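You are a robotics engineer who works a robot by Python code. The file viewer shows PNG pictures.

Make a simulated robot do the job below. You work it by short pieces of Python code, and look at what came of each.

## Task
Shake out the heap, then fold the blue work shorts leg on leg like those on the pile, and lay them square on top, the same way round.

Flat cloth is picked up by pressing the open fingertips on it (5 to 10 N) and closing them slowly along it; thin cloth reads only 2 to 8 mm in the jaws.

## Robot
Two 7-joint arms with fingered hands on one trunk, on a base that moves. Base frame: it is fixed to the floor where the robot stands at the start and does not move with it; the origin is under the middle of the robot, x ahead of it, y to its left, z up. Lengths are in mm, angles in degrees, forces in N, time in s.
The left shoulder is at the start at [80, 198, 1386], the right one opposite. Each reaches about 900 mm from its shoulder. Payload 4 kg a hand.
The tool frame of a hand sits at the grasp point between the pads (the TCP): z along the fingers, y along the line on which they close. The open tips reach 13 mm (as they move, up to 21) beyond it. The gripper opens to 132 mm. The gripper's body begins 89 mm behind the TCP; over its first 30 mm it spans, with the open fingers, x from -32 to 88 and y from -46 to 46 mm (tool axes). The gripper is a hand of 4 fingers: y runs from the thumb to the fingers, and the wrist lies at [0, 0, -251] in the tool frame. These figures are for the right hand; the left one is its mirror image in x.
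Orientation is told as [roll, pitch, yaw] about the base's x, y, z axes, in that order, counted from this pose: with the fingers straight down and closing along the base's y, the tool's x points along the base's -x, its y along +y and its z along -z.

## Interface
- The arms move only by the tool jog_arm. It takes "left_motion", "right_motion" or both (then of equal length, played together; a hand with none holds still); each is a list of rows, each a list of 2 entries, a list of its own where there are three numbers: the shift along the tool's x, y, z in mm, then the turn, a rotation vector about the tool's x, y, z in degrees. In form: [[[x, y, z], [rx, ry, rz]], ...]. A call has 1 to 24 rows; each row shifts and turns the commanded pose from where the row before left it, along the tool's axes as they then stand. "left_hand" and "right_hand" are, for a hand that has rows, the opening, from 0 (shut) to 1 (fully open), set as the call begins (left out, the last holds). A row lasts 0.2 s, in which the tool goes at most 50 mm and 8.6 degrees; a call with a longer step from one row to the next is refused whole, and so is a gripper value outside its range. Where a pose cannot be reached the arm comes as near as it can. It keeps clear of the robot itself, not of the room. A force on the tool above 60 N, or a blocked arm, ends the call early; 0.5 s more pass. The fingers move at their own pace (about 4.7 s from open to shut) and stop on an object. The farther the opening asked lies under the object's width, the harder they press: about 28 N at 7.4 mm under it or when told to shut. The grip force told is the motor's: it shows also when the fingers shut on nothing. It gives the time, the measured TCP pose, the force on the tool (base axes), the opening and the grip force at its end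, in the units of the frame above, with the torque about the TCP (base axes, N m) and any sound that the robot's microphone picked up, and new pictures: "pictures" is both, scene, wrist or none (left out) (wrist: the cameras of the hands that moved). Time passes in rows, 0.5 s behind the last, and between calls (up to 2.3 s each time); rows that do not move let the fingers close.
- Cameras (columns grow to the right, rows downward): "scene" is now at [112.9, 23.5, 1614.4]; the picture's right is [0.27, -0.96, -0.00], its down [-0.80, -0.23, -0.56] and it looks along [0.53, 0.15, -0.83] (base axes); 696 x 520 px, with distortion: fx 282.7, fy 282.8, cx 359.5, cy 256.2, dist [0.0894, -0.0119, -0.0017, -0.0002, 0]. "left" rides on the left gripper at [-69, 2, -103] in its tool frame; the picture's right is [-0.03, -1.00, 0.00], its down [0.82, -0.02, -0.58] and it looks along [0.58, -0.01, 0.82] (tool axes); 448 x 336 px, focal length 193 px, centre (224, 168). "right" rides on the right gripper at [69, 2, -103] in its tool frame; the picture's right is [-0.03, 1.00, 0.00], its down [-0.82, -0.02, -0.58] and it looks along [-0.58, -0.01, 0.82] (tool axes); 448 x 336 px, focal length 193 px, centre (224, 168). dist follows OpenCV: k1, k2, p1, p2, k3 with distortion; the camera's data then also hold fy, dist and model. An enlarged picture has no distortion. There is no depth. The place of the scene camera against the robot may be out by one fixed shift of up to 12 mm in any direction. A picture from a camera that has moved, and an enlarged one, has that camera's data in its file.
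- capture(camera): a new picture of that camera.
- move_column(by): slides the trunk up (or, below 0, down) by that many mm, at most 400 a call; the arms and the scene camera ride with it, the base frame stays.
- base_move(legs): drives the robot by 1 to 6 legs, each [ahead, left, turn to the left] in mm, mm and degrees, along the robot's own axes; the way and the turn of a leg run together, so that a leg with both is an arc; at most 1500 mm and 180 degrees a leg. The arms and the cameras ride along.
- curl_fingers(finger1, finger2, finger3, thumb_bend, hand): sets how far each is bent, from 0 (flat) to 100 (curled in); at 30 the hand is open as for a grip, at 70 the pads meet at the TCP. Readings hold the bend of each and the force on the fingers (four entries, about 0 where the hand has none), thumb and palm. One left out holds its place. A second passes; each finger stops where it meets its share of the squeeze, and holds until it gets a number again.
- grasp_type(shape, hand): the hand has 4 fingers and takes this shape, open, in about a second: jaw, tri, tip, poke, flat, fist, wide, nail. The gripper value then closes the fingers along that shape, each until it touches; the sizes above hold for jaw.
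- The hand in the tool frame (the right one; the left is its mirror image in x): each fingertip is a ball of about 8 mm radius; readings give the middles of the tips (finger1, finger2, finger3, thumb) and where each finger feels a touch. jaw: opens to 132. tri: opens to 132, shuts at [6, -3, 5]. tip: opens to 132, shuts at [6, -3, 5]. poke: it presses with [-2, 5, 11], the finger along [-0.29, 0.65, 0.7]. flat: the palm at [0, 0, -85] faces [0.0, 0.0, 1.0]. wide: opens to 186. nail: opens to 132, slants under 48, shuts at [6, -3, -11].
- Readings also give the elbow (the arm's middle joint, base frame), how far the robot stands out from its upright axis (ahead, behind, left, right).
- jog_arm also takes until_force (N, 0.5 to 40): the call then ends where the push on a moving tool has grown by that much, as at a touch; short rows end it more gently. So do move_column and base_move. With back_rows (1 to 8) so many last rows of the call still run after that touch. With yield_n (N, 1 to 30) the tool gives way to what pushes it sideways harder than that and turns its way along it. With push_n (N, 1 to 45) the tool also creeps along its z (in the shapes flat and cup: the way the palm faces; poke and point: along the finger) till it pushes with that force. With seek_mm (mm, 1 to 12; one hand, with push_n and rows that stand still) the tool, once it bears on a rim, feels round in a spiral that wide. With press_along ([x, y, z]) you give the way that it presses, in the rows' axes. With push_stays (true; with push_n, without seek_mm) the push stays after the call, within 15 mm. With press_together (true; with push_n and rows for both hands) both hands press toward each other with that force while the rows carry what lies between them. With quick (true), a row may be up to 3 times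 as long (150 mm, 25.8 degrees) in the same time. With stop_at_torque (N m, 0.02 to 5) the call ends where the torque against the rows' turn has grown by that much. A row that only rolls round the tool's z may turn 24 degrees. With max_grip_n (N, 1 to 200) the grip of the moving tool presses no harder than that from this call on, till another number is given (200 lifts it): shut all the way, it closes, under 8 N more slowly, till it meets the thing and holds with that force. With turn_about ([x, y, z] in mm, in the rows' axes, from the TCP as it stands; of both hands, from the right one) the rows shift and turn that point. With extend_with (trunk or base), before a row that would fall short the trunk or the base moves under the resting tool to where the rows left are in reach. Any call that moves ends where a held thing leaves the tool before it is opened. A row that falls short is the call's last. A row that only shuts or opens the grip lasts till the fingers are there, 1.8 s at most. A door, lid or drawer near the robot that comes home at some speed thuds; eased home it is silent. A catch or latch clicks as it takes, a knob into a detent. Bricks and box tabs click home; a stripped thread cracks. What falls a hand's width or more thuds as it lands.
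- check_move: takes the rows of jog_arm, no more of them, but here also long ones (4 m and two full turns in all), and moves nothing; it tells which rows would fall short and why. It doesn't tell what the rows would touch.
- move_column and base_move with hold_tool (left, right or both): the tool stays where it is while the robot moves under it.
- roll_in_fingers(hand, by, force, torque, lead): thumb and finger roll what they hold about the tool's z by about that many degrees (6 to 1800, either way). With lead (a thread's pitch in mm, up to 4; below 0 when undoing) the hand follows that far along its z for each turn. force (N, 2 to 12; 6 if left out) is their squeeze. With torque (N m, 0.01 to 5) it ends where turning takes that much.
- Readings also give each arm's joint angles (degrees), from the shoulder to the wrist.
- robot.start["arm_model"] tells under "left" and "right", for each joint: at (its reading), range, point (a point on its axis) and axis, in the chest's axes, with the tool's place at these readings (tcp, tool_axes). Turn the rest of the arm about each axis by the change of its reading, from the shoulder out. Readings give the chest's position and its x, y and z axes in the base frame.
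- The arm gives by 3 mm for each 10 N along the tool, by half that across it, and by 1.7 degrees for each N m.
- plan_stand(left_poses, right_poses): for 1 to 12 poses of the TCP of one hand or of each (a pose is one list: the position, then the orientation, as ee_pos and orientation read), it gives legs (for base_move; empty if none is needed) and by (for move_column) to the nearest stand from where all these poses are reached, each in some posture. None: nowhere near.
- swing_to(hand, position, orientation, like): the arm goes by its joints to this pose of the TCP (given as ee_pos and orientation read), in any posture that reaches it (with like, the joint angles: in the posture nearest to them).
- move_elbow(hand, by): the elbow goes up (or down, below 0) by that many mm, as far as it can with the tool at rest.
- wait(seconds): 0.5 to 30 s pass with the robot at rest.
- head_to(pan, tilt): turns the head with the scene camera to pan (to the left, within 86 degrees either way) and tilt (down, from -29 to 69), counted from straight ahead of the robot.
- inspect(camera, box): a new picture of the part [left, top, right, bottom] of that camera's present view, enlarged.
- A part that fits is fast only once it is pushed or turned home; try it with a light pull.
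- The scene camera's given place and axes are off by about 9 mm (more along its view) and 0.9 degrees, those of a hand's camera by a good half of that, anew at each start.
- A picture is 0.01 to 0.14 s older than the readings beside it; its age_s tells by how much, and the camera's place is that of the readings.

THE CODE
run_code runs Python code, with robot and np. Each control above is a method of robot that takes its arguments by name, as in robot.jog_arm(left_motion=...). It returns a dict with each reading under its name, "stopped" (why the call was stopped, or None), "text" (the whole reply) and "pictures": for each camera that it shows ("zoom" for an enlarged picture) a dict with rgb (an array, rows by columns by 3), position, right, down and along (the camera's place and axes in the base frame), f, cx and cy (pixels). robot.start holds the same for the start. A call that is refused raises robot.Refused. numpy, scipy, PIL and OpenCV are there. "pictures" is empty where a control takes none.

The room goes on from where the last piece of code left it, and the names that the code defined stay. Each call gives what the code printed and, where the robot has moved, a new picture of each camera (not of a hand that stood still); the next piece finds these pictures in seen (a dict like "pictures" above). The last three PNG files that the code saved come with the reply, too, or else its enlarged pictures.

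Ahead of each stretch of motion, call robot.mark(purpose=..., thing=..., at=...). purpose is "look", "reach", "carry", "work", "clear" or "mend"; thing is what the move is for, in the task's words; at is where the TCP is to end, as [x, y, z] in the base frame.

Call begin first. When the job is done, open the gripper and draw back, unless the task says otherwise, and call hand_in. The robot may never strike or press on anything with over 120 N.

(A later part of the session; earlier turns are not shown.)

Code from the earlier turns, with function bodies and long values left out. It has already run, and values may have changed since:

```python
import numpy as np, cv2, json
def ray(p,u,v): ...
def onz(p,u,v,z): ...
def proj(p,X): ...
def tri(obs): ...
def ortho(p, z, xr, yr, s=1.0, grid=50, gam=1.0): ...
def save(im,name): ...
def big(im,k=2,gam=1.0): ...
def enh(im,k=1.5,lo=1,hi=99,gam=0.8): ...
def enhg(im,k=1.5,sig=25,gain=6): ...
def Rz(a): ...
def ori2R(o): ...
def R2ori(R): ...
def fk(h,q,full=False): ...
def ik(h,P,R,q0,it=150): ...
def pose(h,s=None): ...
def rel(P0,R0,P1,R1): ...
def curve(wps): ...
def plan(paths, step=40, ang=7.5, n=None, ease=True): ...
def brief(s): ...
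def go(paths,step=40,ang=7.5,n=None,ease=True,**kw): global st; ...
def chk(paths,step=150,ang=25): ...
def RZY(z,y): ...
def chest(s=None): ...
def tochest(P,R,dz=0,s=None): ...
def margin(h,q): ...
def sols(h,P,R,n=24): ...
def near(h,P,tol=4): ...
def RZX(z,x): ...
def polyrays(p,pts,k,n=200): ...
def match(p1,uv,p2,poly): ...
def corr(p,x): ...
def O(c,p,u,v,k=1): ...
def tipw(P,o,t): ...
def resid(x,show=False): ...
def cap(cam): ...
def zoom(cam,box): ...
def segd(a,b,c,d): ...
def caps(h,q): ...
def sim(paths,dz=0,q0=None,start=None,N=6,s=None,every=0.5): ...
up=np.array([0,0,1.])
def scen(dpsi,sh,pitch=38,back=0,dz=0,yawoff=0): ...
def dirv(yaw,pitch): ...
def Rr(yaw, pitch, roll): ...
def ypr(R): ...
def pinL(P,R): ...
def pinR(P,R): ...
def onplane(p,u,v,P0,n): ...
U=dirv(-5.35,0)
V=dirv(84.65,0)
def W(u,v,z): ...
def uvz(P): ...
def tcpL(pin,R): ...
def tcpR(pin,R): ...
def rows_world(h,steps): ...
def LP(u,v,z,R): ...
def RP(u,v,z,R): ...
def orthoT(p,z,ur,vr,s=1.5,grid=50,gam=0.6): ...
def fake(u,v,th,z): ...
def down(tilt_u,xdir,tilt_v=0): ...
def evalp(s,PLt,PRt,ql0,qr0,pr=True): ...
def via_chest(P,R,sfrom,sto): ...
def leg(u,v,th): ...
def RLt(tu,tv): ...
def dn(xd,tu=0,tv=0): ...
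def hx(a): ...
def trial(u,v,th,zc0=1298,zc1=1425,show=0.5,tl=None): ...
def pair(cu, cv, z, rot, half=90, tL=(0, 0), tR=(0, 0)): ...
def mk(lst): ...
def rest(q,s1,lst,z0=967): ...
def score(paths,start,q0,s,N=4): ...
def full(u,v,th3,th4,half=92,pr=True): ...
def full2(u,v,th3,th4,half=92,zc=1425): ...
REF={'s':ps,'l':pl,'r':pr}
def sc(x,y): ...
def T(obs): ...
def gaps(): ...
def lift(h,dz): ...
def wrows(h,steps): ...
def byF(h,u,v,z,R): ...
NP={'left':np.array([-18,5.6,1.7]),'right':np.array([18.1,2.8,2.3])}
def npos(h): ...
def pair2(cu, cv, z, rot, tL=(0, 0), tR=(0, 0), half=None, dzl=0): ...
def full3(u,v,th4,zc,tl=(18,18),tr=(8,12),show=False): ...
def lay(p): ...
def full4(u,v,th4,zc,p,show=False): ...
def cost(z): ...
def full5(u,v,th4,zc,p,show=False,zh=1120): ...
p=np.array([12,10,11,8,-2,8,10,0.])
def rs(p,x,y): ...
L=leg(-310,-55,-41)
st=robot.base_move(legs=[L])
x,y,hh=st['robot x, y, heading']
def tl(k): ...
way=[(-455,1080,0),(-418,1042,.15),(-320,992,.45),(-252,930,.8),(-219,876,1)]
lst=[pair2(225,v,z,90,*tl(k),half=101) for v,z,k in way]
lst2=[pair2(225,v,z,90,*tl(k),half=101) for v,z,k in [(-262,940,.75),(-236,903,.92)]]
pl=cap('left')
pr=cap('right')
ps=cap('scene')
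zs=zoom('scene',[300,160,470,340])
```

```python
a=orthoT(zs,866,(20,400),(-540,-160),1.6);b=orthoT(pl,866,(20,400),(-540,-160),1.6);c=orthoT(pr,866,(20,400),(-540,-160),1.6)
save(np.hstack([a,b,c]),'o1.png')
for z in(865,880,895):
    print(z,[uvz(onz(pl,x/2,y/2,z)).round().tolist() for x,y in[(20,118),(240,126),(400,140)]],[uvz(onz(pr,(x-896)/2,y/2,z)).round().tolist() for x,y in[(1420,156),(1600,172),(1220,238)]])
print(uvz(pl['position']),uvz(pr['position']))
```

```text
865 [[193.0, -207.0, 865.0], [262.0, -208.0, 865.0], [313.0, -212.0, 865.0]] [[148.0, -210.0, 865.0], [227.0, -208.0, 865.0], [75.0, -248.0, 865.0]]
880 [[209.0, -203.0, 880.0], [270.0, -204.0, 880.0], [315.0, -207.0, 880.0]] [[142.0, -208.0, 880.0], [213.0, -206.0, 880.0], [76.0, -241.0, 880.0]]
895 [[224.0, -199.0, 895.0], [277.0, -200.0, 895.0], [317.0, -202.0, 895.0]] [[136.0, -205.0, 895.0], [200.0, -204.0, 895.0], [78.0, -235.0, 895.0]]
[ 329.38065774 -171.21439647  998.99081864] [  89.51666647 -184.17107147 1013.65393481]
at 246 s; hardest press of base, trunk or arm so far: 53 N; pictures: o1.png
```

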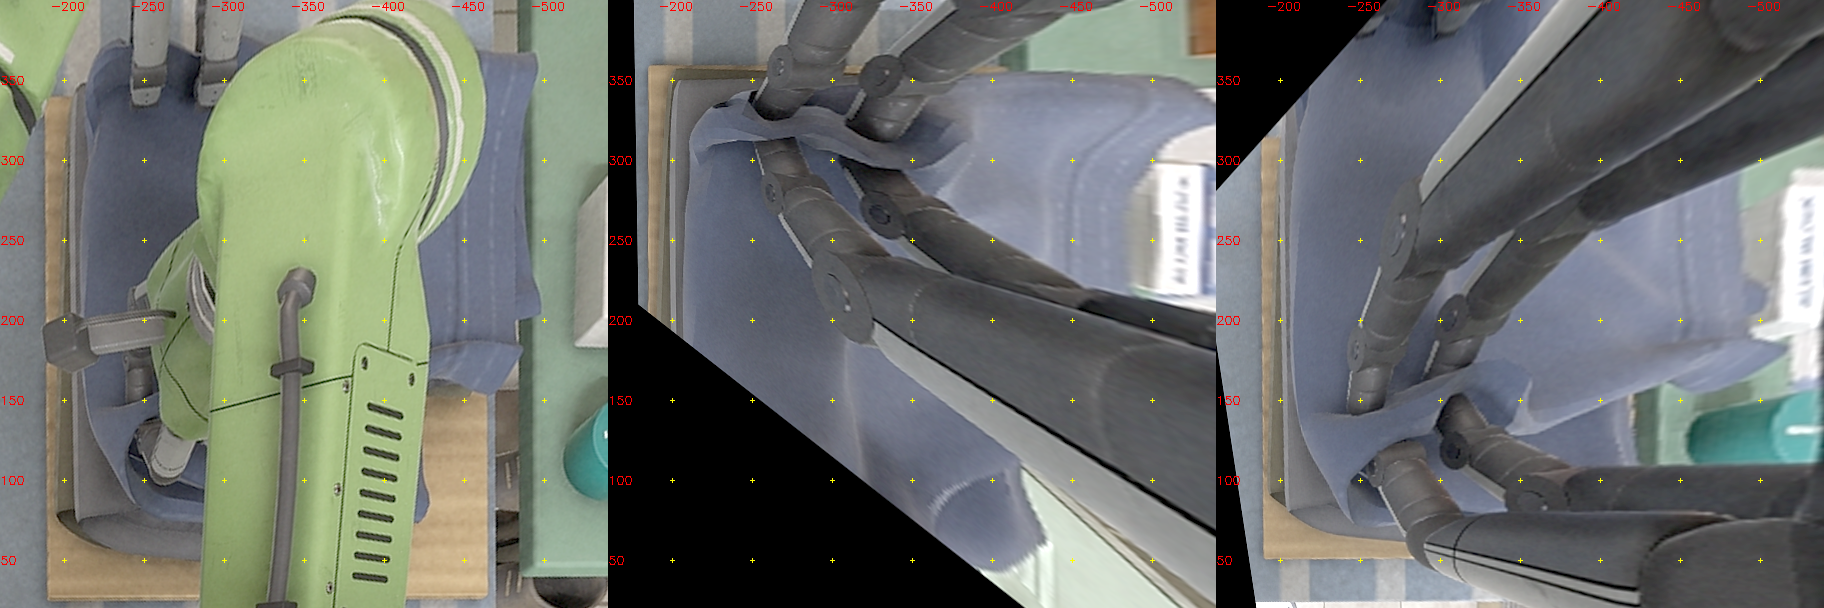

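```python
lst3=[pair2(225,v,z,90,*tl(k),half=101) for v,z,k in [(-221,895,.97),(-217,884,1)]]
go(mk(lst3),step=8,ang=3);gaps();print({h:uvz(npos(h)).round(1) for h in NP},st['right_elbow'])
pl=cap('left'); pr=cap('right');ps=cap('scene');zs=zoom('scene',[300,160,470,340])
save(np.hstack([enh(pl['rgb'],2),enh(pr['rgb'],2)]),'z1.png');save(enh(zs['rgb'],1.5),'z0.png')
a=orthoT(zs,866,(20,400),(-540,-160),1.6);b=orthoT(pl,866,(20,400),(-540,-160),1.6);c=orthoT(pr,866,(20,400),(-540,-160),1.6)
save(np.hstack([a,b,c]),'o1.png')
```

```text
t 247.3 stopped None chest z 1292.3 base [152.4, -24.2, -46.6]
left [772.4, -264.3, 889.1] [2.0, 8.0, 85.0] F [-1.9, -2.1, 1.6] w 9.3 grip 27.9 [0.1, 0.0, 0.1, 0.1, 0.0, 0.0] q [13.2, 20.7, 34.6, 54.7, 60.5, -137.5, -97.2]
right [564.6, -245.7, 886.5] [10.4, -1.8, -85.5] F [2.1, -0.4, 0.7] w 7.1 grip 28.5 [0.0, 0.0, 0.0, 0.1, 0.0, 0.0] q [-43.6, -7.7, 78.7, 31.2, 35.9, -111.7, 29.0]
["left joints allow a turn about the tool's z of: [80.0, -280.0]", "right joints allow a turn about the tool's z of: [150.0, -210.0]", 'hardest press of base, trunk or arm so far: 53 N', 'stops so far: 3']
left [[-18.2, 14.2, 2.2], [18.8, 21.8, 4.3], [18.2, 6.2, 0.9], [-18.9, -1.9, 1.0]] 16.2 16.0 [ 332.1 -234.4  889.1]
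right [[17.7, 10.5, 1.2], [-17.8, 16.5, 3.5], [-18.6, 2.2, 4.4], [17.7, -4.5, 3.0]] 15.1 14.4 [ 123.5 -235.2  886.5]
{'left': array([ 326.3, -216.8,  885.1]), 'right': array([ 123.5, -216.9,  884.2])} [211.0, -226.0, 1105.0]
at 247 s; hardest press of base, trunk or arm so far: 53 N; pictures: scene, right, left, z1.png, z0.png, o1.png
```

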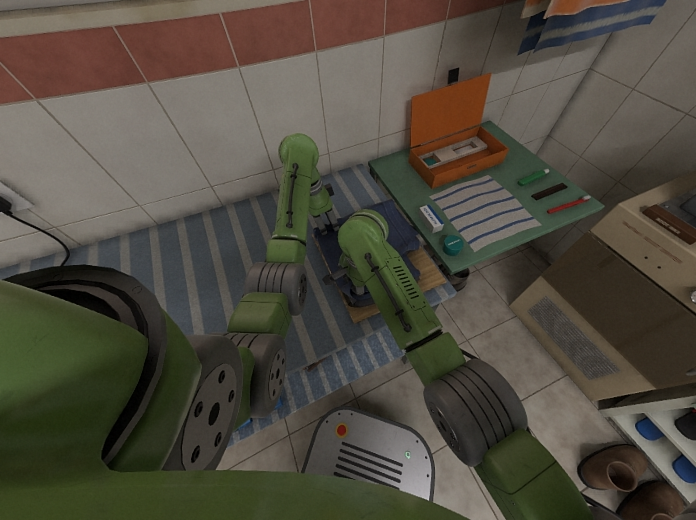

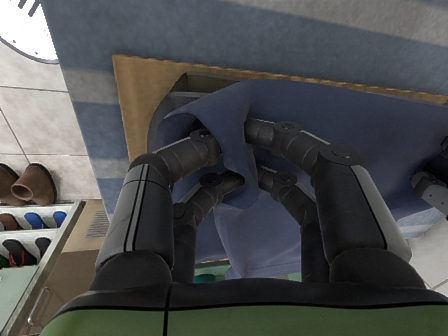

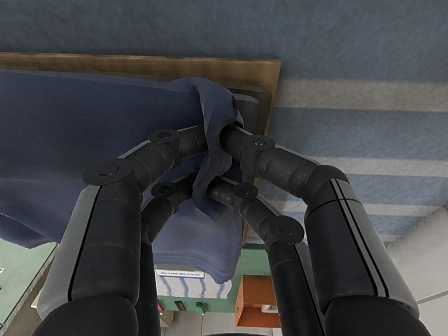

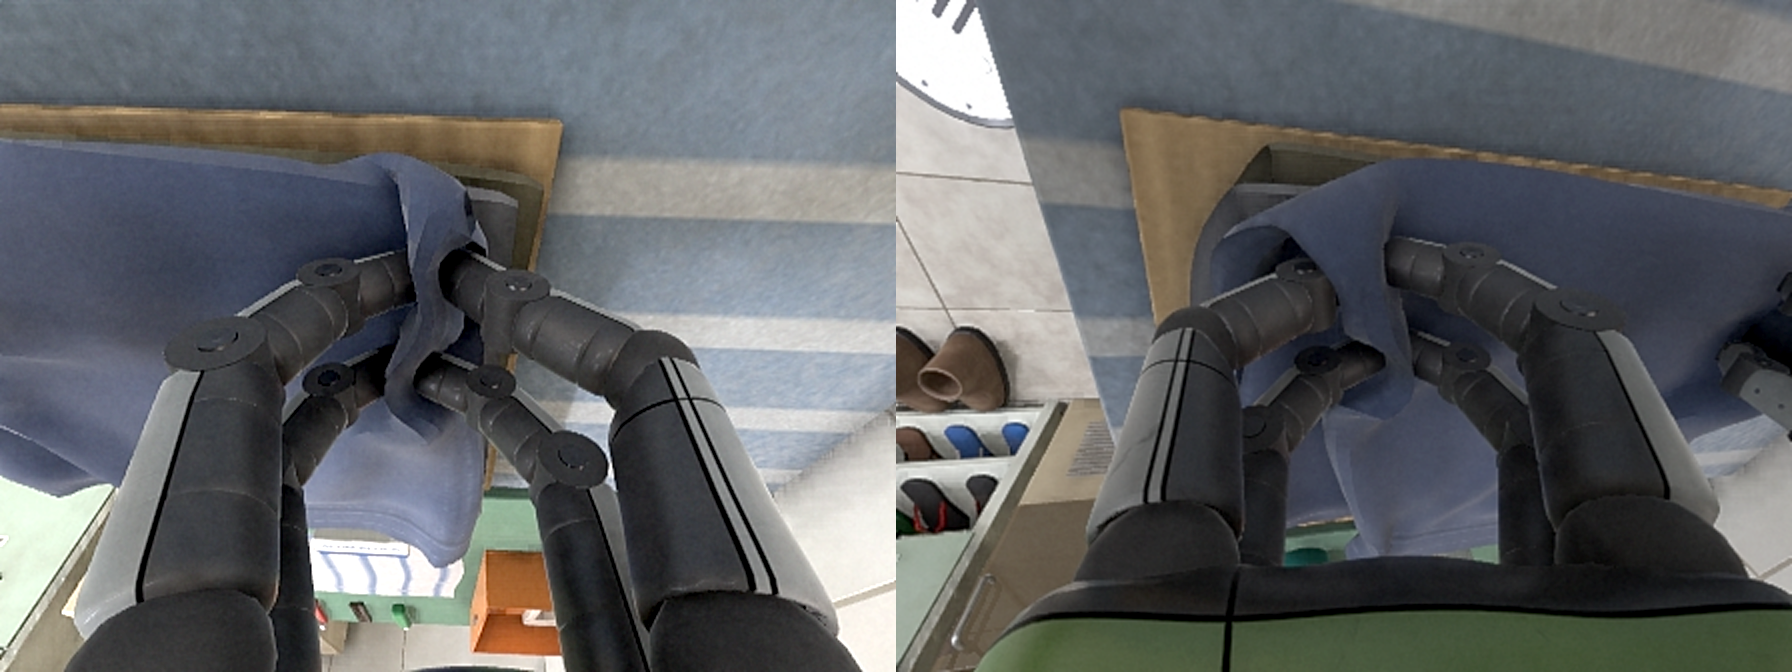

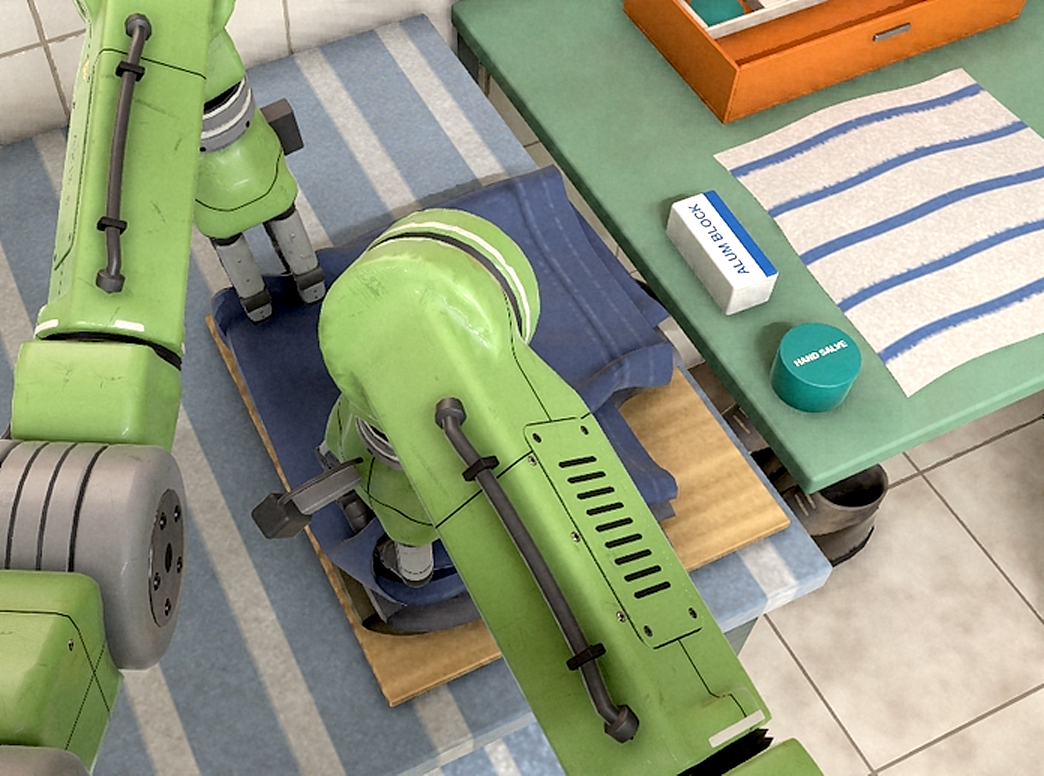

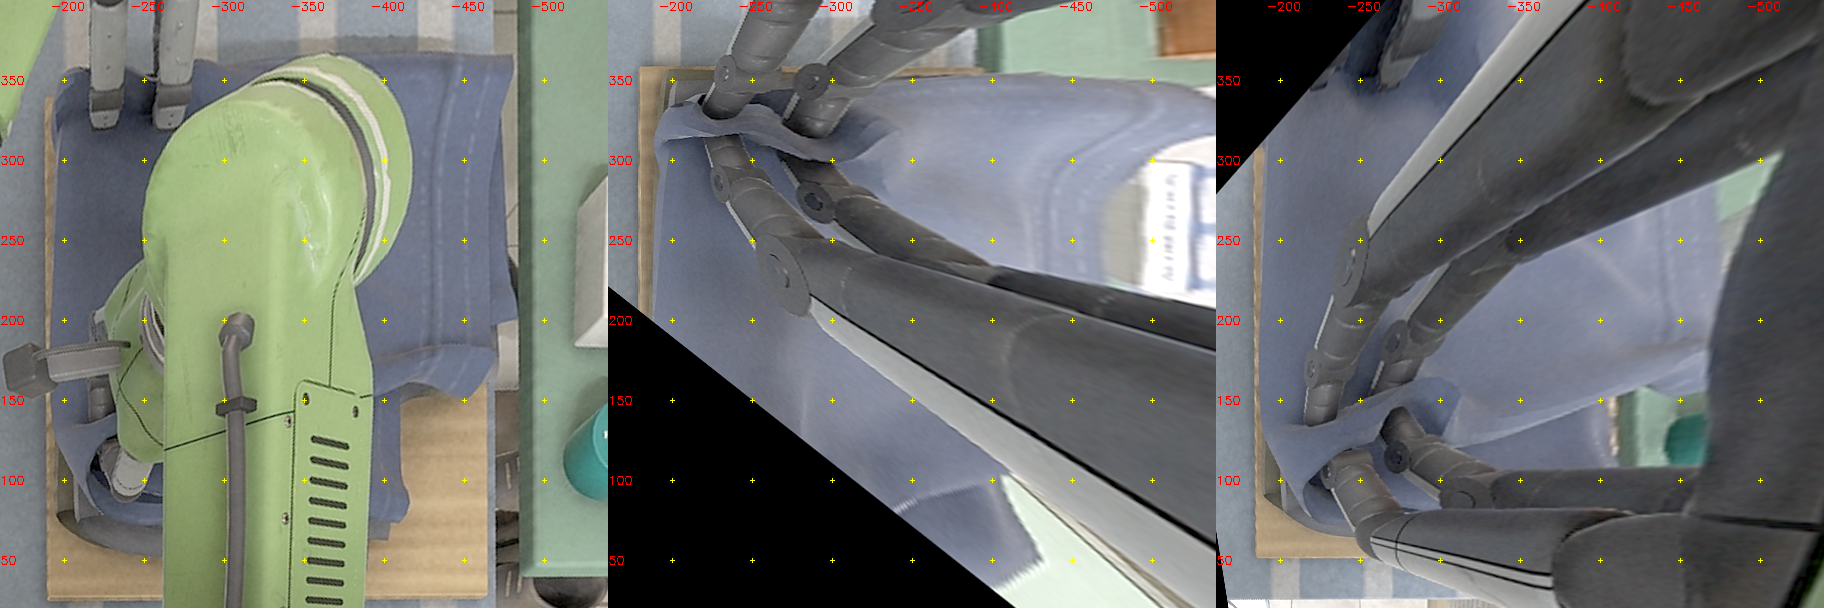

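```python
robot.mark(purpose='clear',thing='blue work shorts',at=(pose('right')[0]-U*24+up*4).round().tolist())
sl=[(-0.7,-1.5,0)]*3+[(0,0,0)]*2+[(2.0,0,0.4)]*9
sr=[(0.7,-1.5,0)]*3+[(0,0,0)]*2+[(-2.7,0,0.4)]*9
st=robot.jog_arm(left_motion=wrows('left',sl),right_motion=wrows('right',sr),left_hand=0.38,right_hand=0.45);brief(st);gaps()
pl=cap('left'); pr=cap('right');ps=cap('scene');zs=zoom('scene',[300,160,470,340])
save(np.hstack([enh(pl['rgb'],2),enh(pr['rgb'],2)]),'z1.png');save(enh(zs['rgb'],1.5),'z0.png')
```

```text
t 250.5 stopped None chest z 1292.3 base [152.4, -24.2, -46.6]
left [787.2, -270.8, 892.2] [2.2, 7.9, 84.9] F [0.6, 0.2, -1.0] w 51.1 grip 0.1 [0.1, 0.1, 0.0, 0.0, 0.0, 0.0] q [13.4, 25.5, 31.6, 51.4, 58.9, -135.3, -99.2]
right [542.2, -248.5, 890.1] [10.4, -1.7, -85.5] F [2.9, -0.5, -1.6] w 59.8 grip 0.1 [0.1, 0.1, 0.1, 0.0, 0.0, 0.1] q [-43.1, -14.9, 83.6, 34.7, 37.0, -113.5, 29.4]
["left joints allow a turn about the tool's z of: [80.0, -290.0]", "right joints allow a turn about the tool's z of: [140.0, -210.0]", 'hardest press of base, trunk or arm so far: 53 N', 'stops so far: 3']
left [[-17.2, 32.6, 4.0], [18.2, 33.7, 5.7], [17.6, -32.6, 5.2], [-18.3, -32.8, 5.0]] 65.4 66.3 [ 347.4 -239.4  892.2]
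right [[18.0, 38.5, 4.3], [-18.0, 38.4, 5.0], [-17.9, -38.0, 5.6], [18.8, -38.1, 5.6]] 76.6 76.4 [ 101.4 -240.1  890.1]
at 251 s; hardest press of base, trunk or arm so far: 53 N; pictures: scene, right, left, z1.png, z0.png
```

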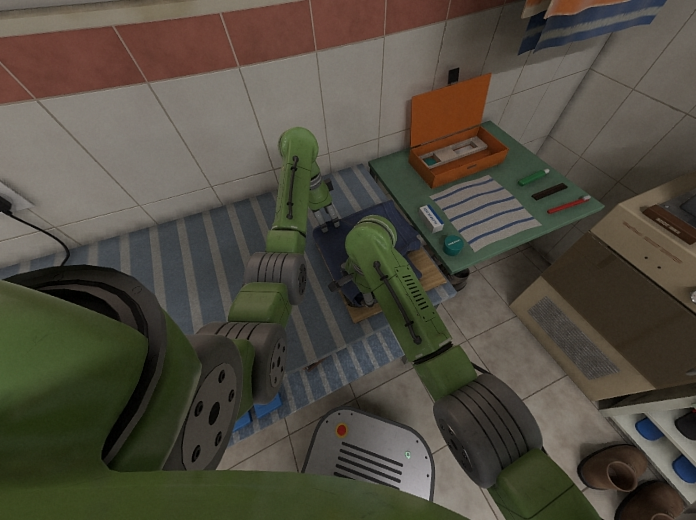

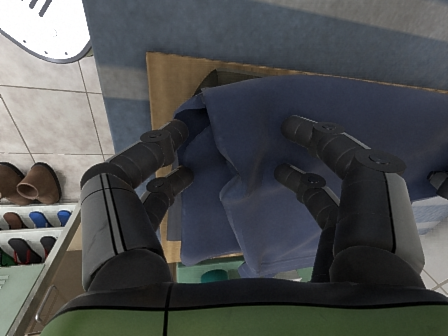

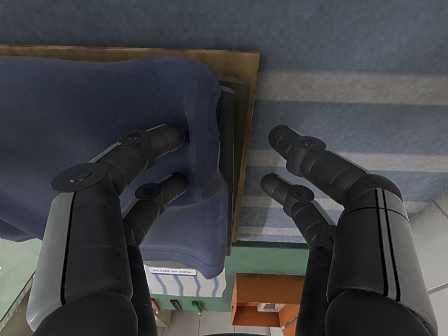

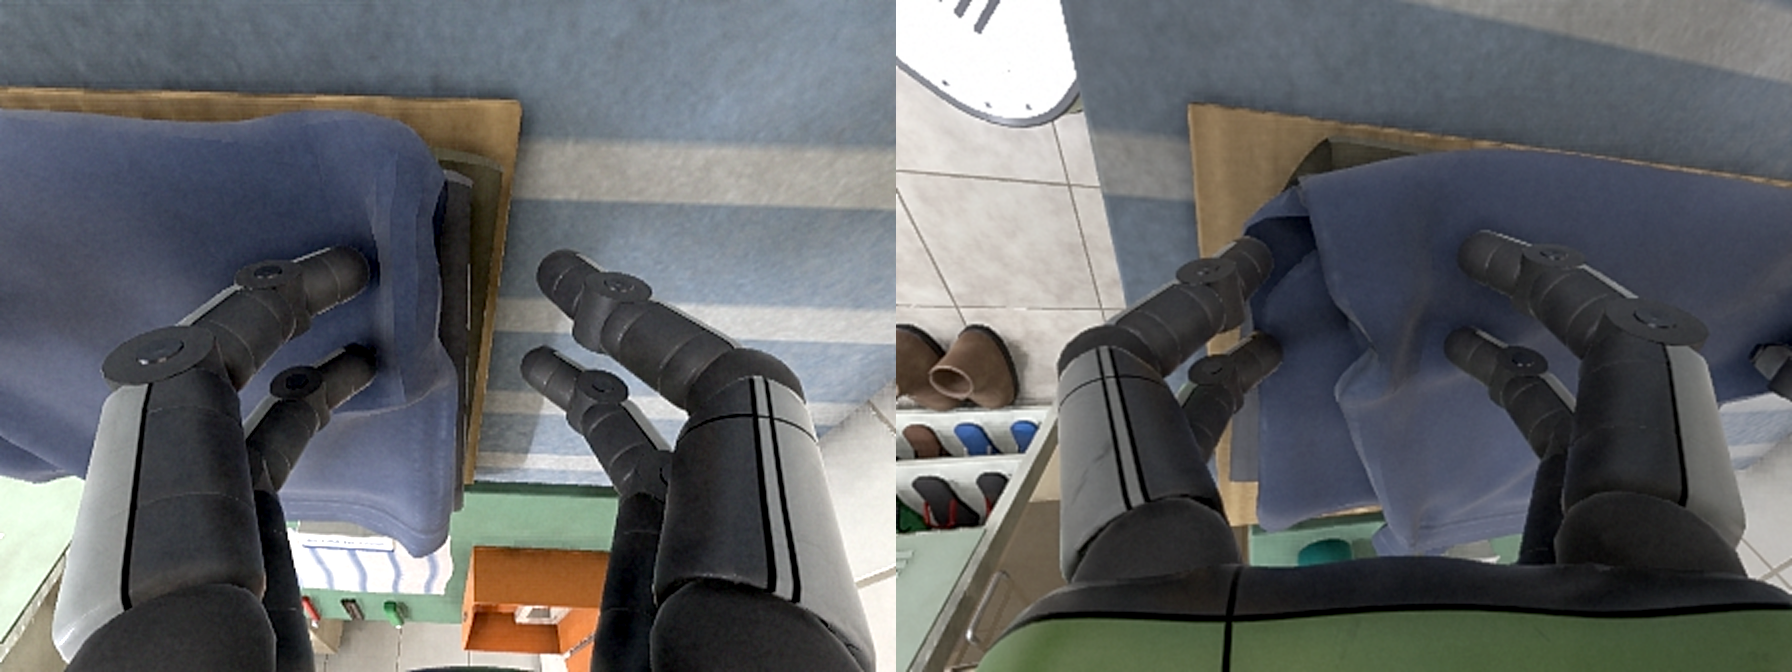

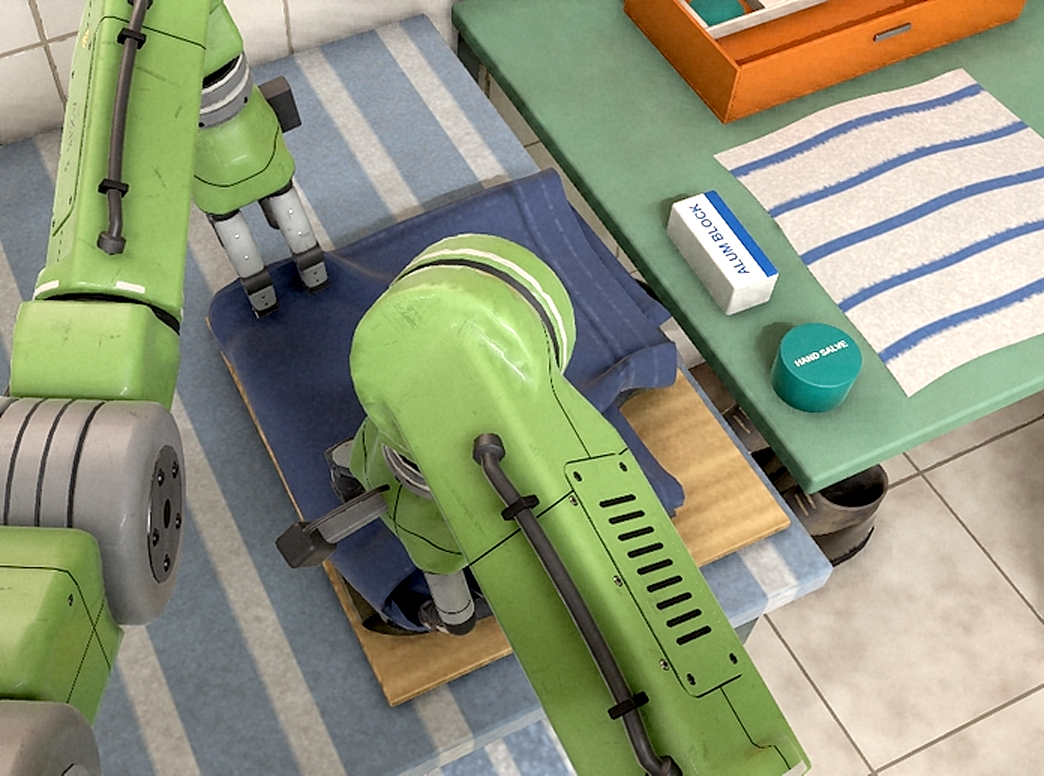

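```python
PLc,RLc=pose('left');PRc,RRc=pose('right')
pe={'left':[(PLc+up*45,RLc),(W(320,-110,1010),RZX(-up+U*0.15-V*0.05,hx(-80)))],
    'right':[(PRc+up*45-U*3,RRc),(W(20,-470,1030),RZX(-up+U*0.12-V*0.05,hx(110)))]}
q=sim(pe,every=0.5)
```

```text
0.00  l [13, 26, 31, 51, 59, -135, -99] el[307, 252, -211] r [-43, -15, 83, 35, 37, -113, 29] el[172, -111, -190] gap 56 fore-wr low 947
0.50  l [13, 26, 34, 50, 62, -139, -96] el[309, 252, -203] r [-43, -15, 86, 34, 39, -116, 31] el[172, -111, -183] gap 50 up2-cam low 965
1.00  l [13, 26, 39, 48, 66, -144, -92] el[312, 253, -190] r [-43, -15, 90, 33, 41, -121, 33] el[173, -110, -171] gap 42 up2-cam low 992
1.50  l [15, 14, 53, 53, 68, -153, -83] el[283, 251, -194] r [-34, -17, 95, 37, 49, -134, 27] el[180, -130, -161] gap 111 fore-cam low 1029
2.00  l [22, -4, 75, 56, 74, -164, -77] el[227, 256, -188] r [-12, -10, 94, 38, 66, -154, 17] el[217, -168, -146] gap 258 up1-up2 low 1042
at 251 s; hardest press of base, trunk or arm so far: 53 N; pictures: none, as the robot has not moved
```

```python
pe={'left':[(PLc+up*45+V*4,RLc),(W(365,-125,1000),RZX(-up+U*0.25-V*0.15,hx(-80)))],
    'right':[(PRc+up*45-U*2-V*8,RRc),(W(20,-500,1030),RZX(-up+U*0.12-V*0.12,hx(110)))]}
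q=sim(pe,every=1)
robot.mark(purpose='clear',thing='blue work shorts',at=pe['right'][-1][0].round().tolist())
go(pe,step=30)
pl=cap('left'); pr=cap('right');ps=cap('scene');zs=zoom('scene',[300,170,470,340])
save(np.hstack([enh(pl['rgb'],2),enh(pr['rgb'],2)]),'z1.png');save(enh(zs['rgb'],1.5),'z0.png')
save(np.hstack([orthoT(zs,868,(20,400),(-540,-160),2),orthoT(pl,868,(20,400),(-540,-160),2)]),'o1.png')
```

```text
0.00  l [13, 26, 31, 51, 59, -135, -99] el[307, 252, -211] r [-43, -15, 83, 35, 37, -113, 29] el[172, -111, -190] gap 56 fore-wr low 947
1.00  l [14, 25, 39, 49, 66, -144, -92] el[310, 254, -191] r [-42, -15, 90, 33, 41, -121, 32] el[175, -112, -171] gap 49 up2-cam low 992
2.00  l [24, 6, 55, 68, 66, -150, -90] el[247, 271, -216] r [-11, -8, 94, 36, 57, -147, 8] el[222, -171, -143] gap 265 up1-up1 low 1015
t 253.9 stopped None chest z 1299.5 base [152.4, -24.2, -46.6]
left [815.0, -158.1, 1000.6] [-12.7, 10.1, 92.1] F [1.1, -1.7, -2.6] w 51.1 grip 0.1 [0.0, 0.1, 0.0, 0.0, 0.1, 0.1] q [23.8, 5.5, 55.1, 68.0, 64.1, -147.9, -92.1]
right [436.1, -499.8, 1030.0] [3.9, -8.6, -76.0] F [0.3, 1.8, -2.7] w 58.9 grip 0.1 [0.0, 0.0, 0.0, 0.0, 0.0, 0.1] q [-10.7, -7.3, 87.6, 43.3, 60.8, -152.1, 12.4]
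["left joints allow a turn about the tool's z of: [90.0, -280.0]", "right joints allow a turn about the tool's z of: [160.0, -190.0]", 'hardest press of base, trunk or arm so far: 53 N', 'stops so far: 3']
at 254 s; hardest press of base, trunk or arm so far: 53 N; pictures: scene, right, left, z1.png, z0.png, o1.png
```

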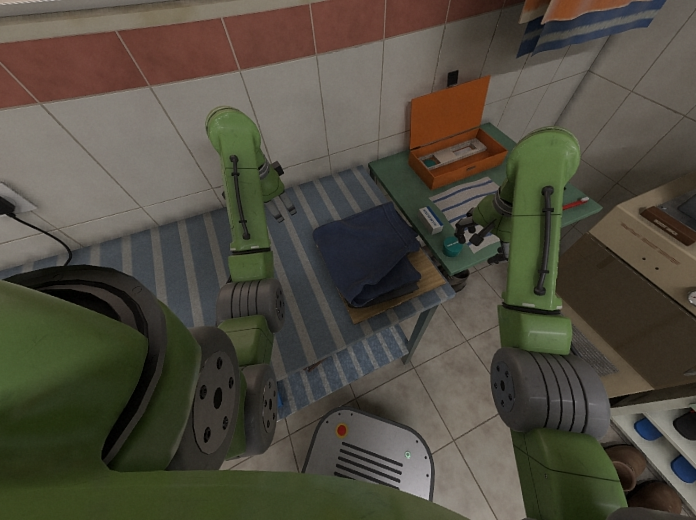

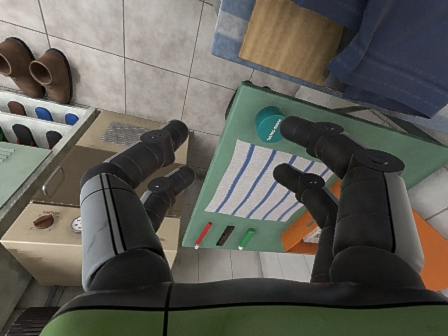

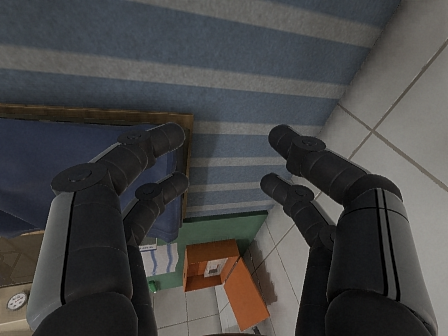

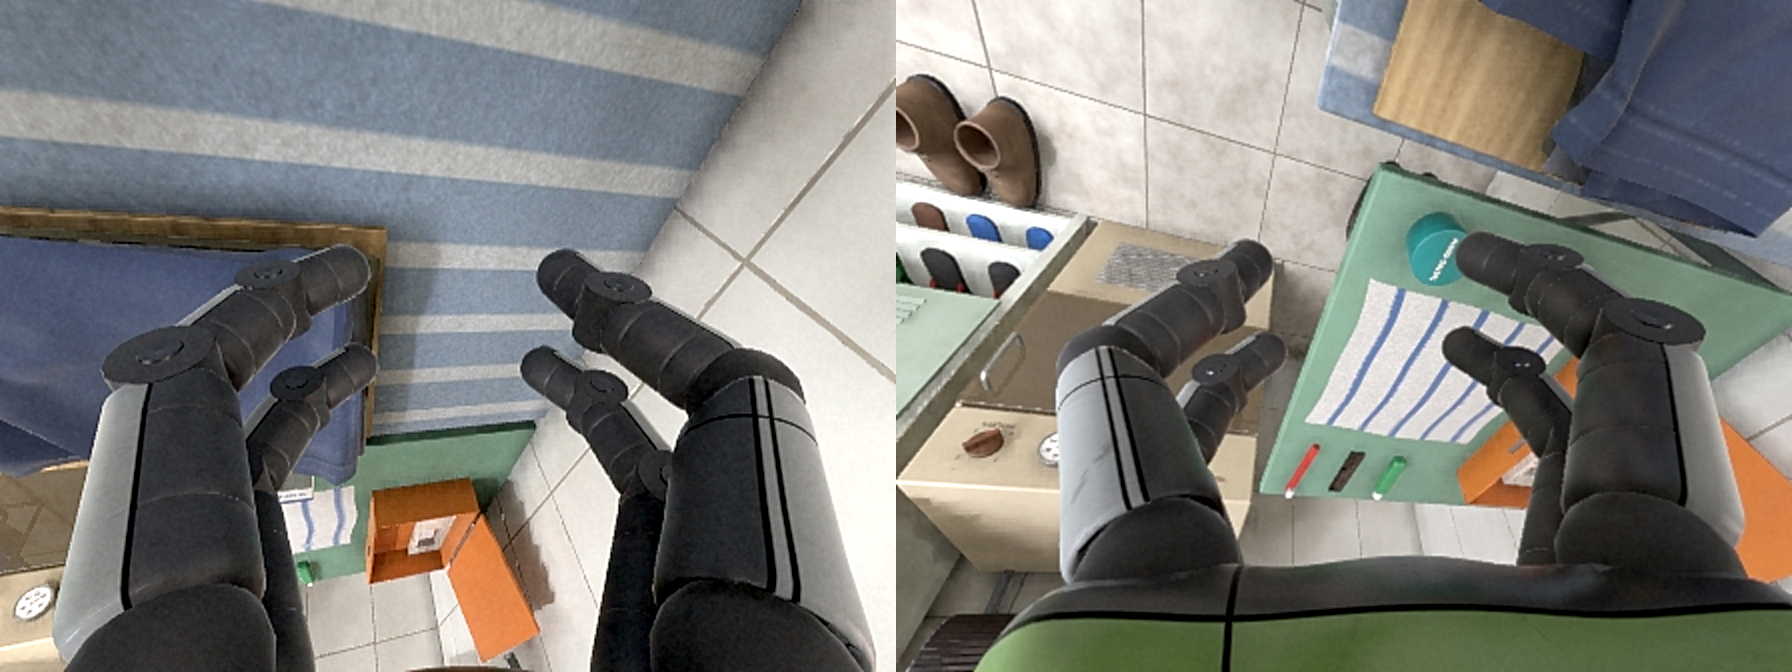

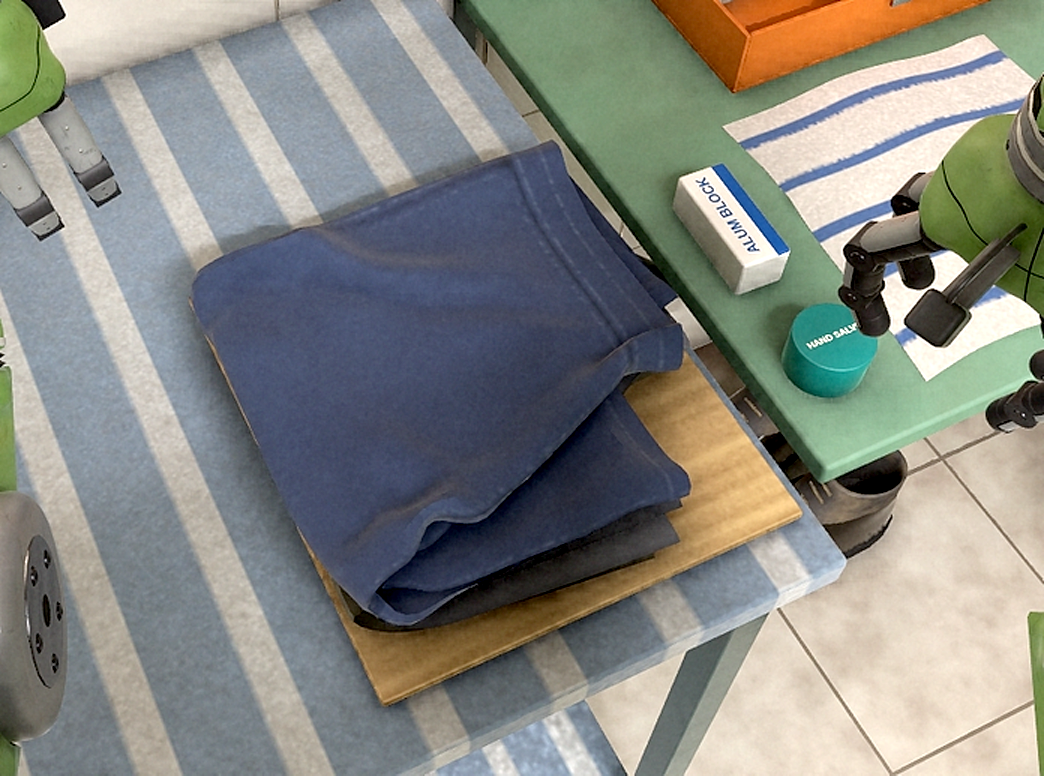

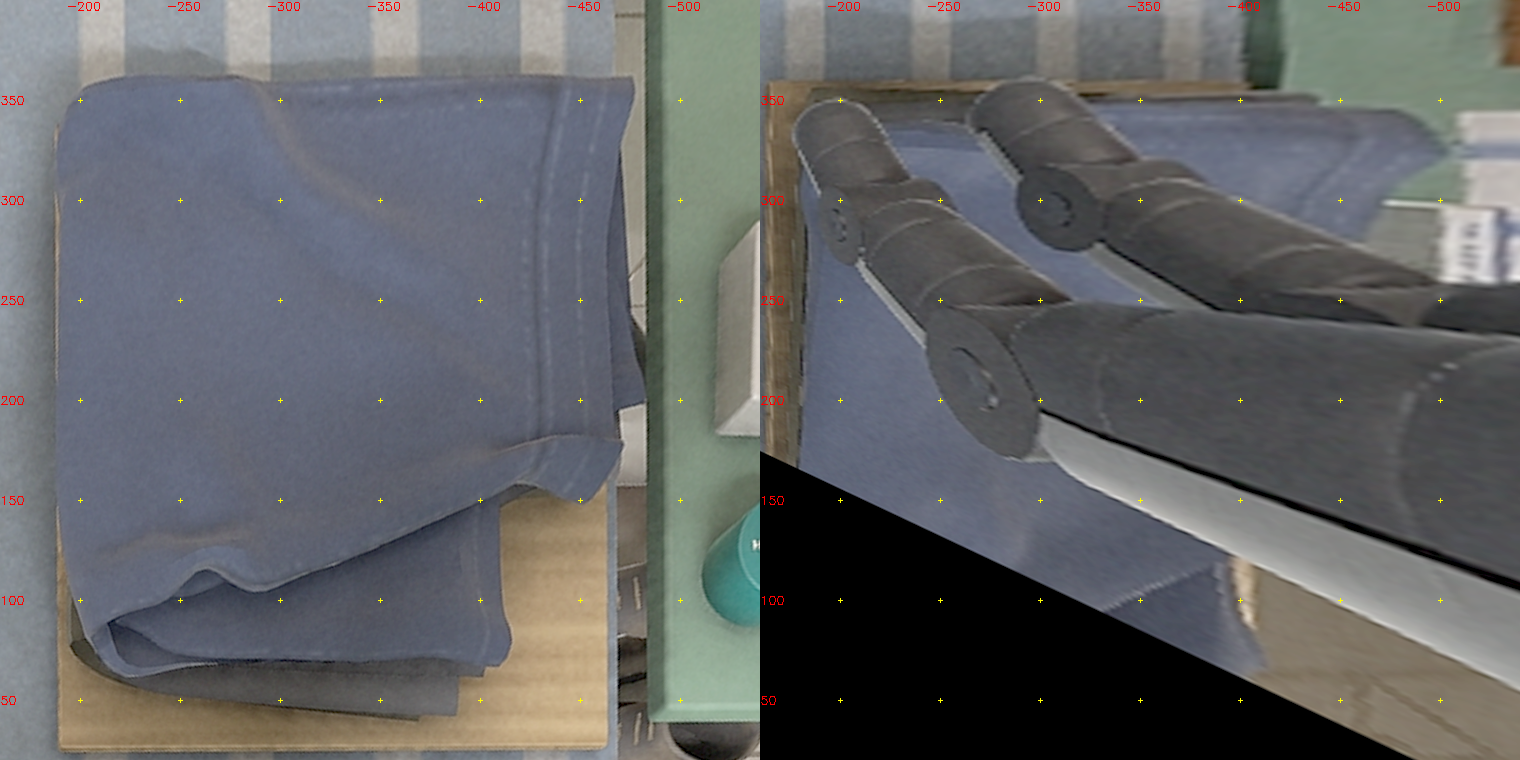

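```python
z1=zoom('scene',[340,255,430,320]);save(enh(z1['rgb'],1.5,gam=0.6),'z0.png')
z2=zoom('right',[270,0,448,135]);z3=zoom('left',[0,90,200,250])
save(np.hstack([cv2.resize(enh(z2['rgb'],1.5,gam=0.6),(800,600)),cv2.resize(enh(z3['rgb'],1.5,gam=0.6),(800,600))]),'z1.png')
save(np.hstack([orthoT(REF['zs'],850,(20,400),(-500,-160),2),orthoT(zs,850,(20,400),(-500,-160),2)]),'o1.png')
def zs_(x,y): return (zs,x/1.5,y/1.5)
for nm,a,b in[('waist side corner',(682,325),(1583,163)),('lower waist corner',(664,308),(1580,198)),('hem corner',(690,490),(1480,2))]:
    X,e=tri([zs_(*a),(pr,(b[0]-896)/2,b[1]/2)]);print(nm,uvz(X).round(),np.round(e,1))
X,e=tri([zs_(553,141),(pl,340/2,484/2)]);print('waist fold corner',uvz(X).round(),np.round(e,1))
```

```text
waist side corner [ 157. -454.  903.] [0.7 0.7]
lower waist corner [ 206. -479.  857.] [5.2 5.2]
hem corner [  67. -408.  875.] [1. 1.]
waist fold corner [ 332. -458.  894.] [5. 5.]
at 254 s; hardest press of base, trunk or arm so far: 53 N; pictures: z0.png, z1.png, o1.png
```

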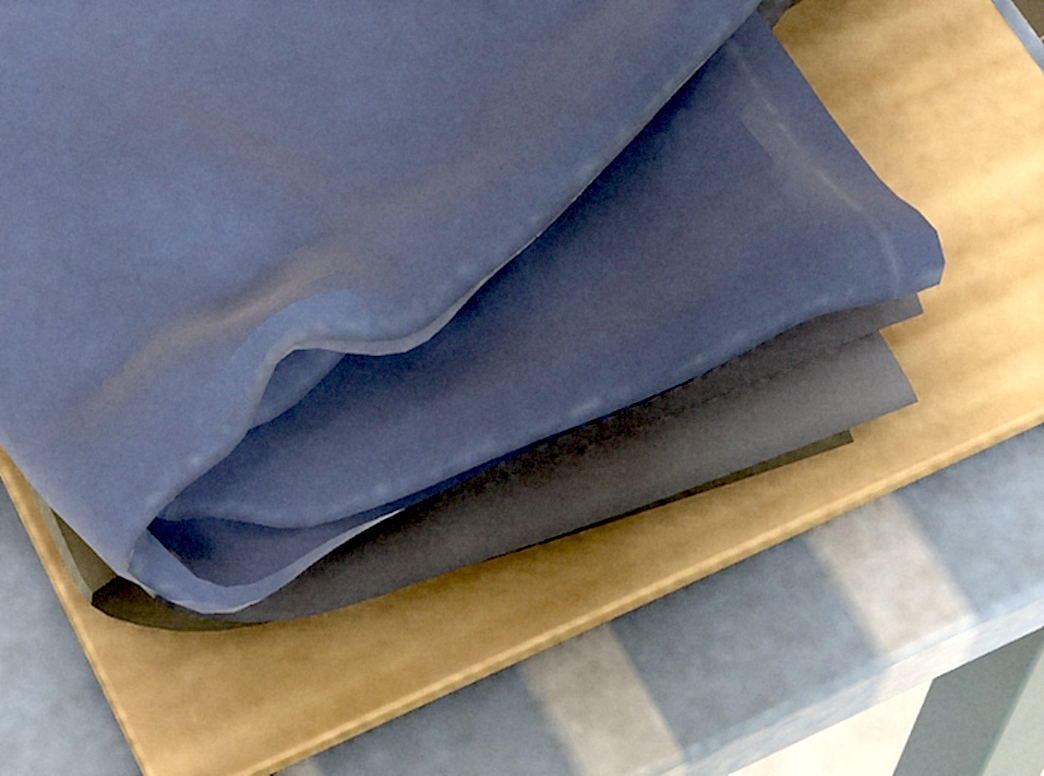

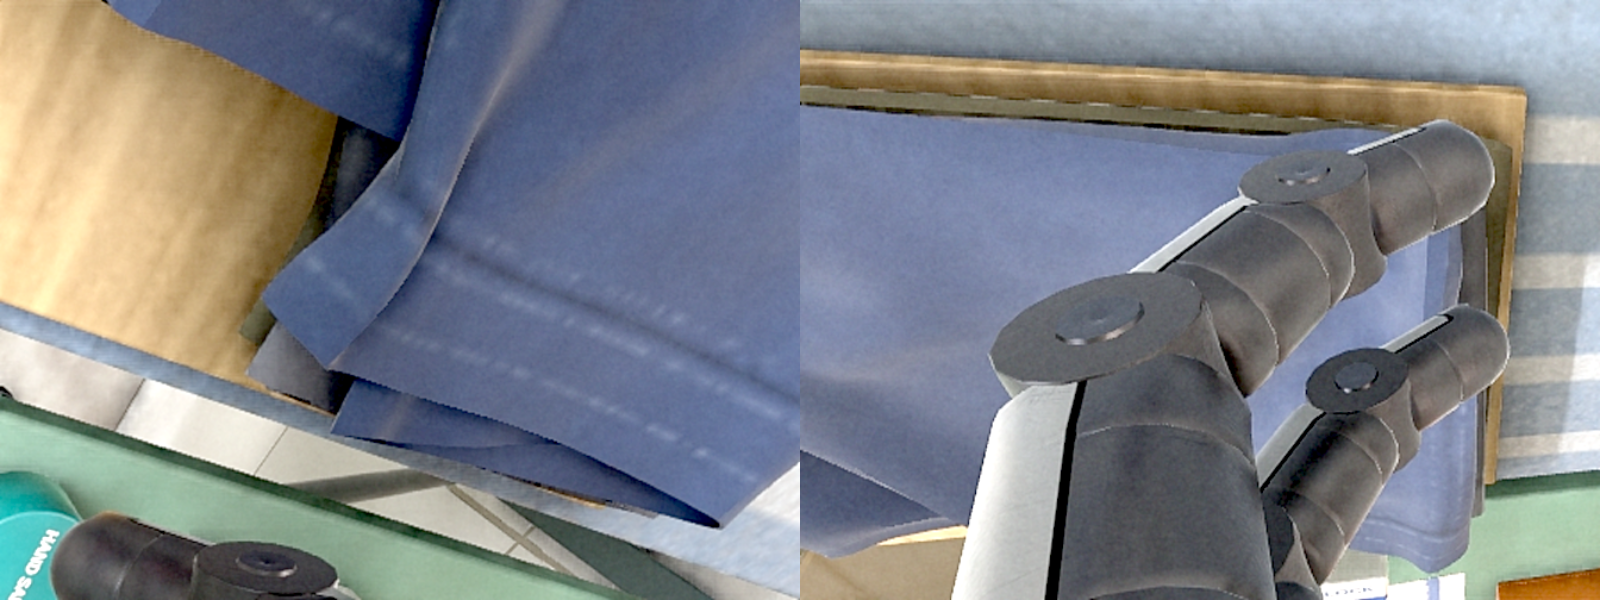

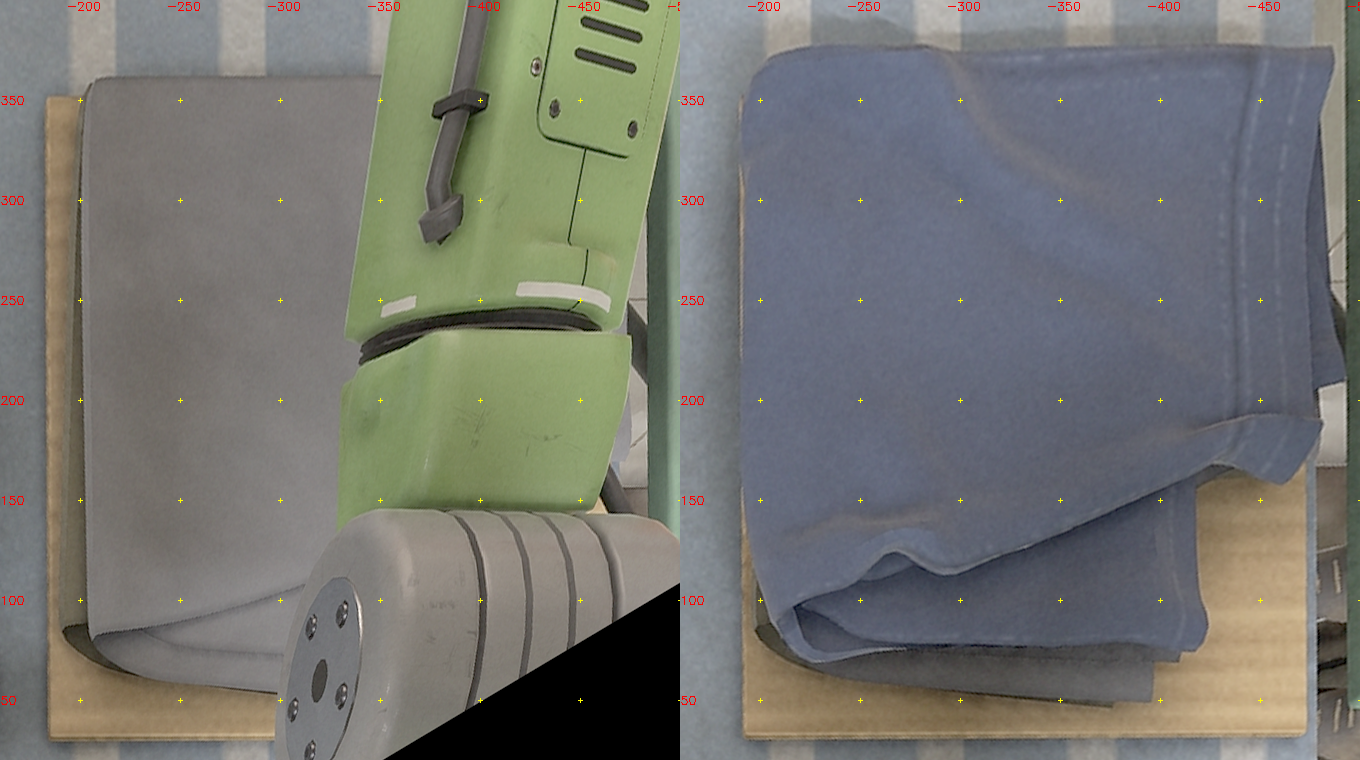

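Request:
hand_in()

```text
Handed in.
```

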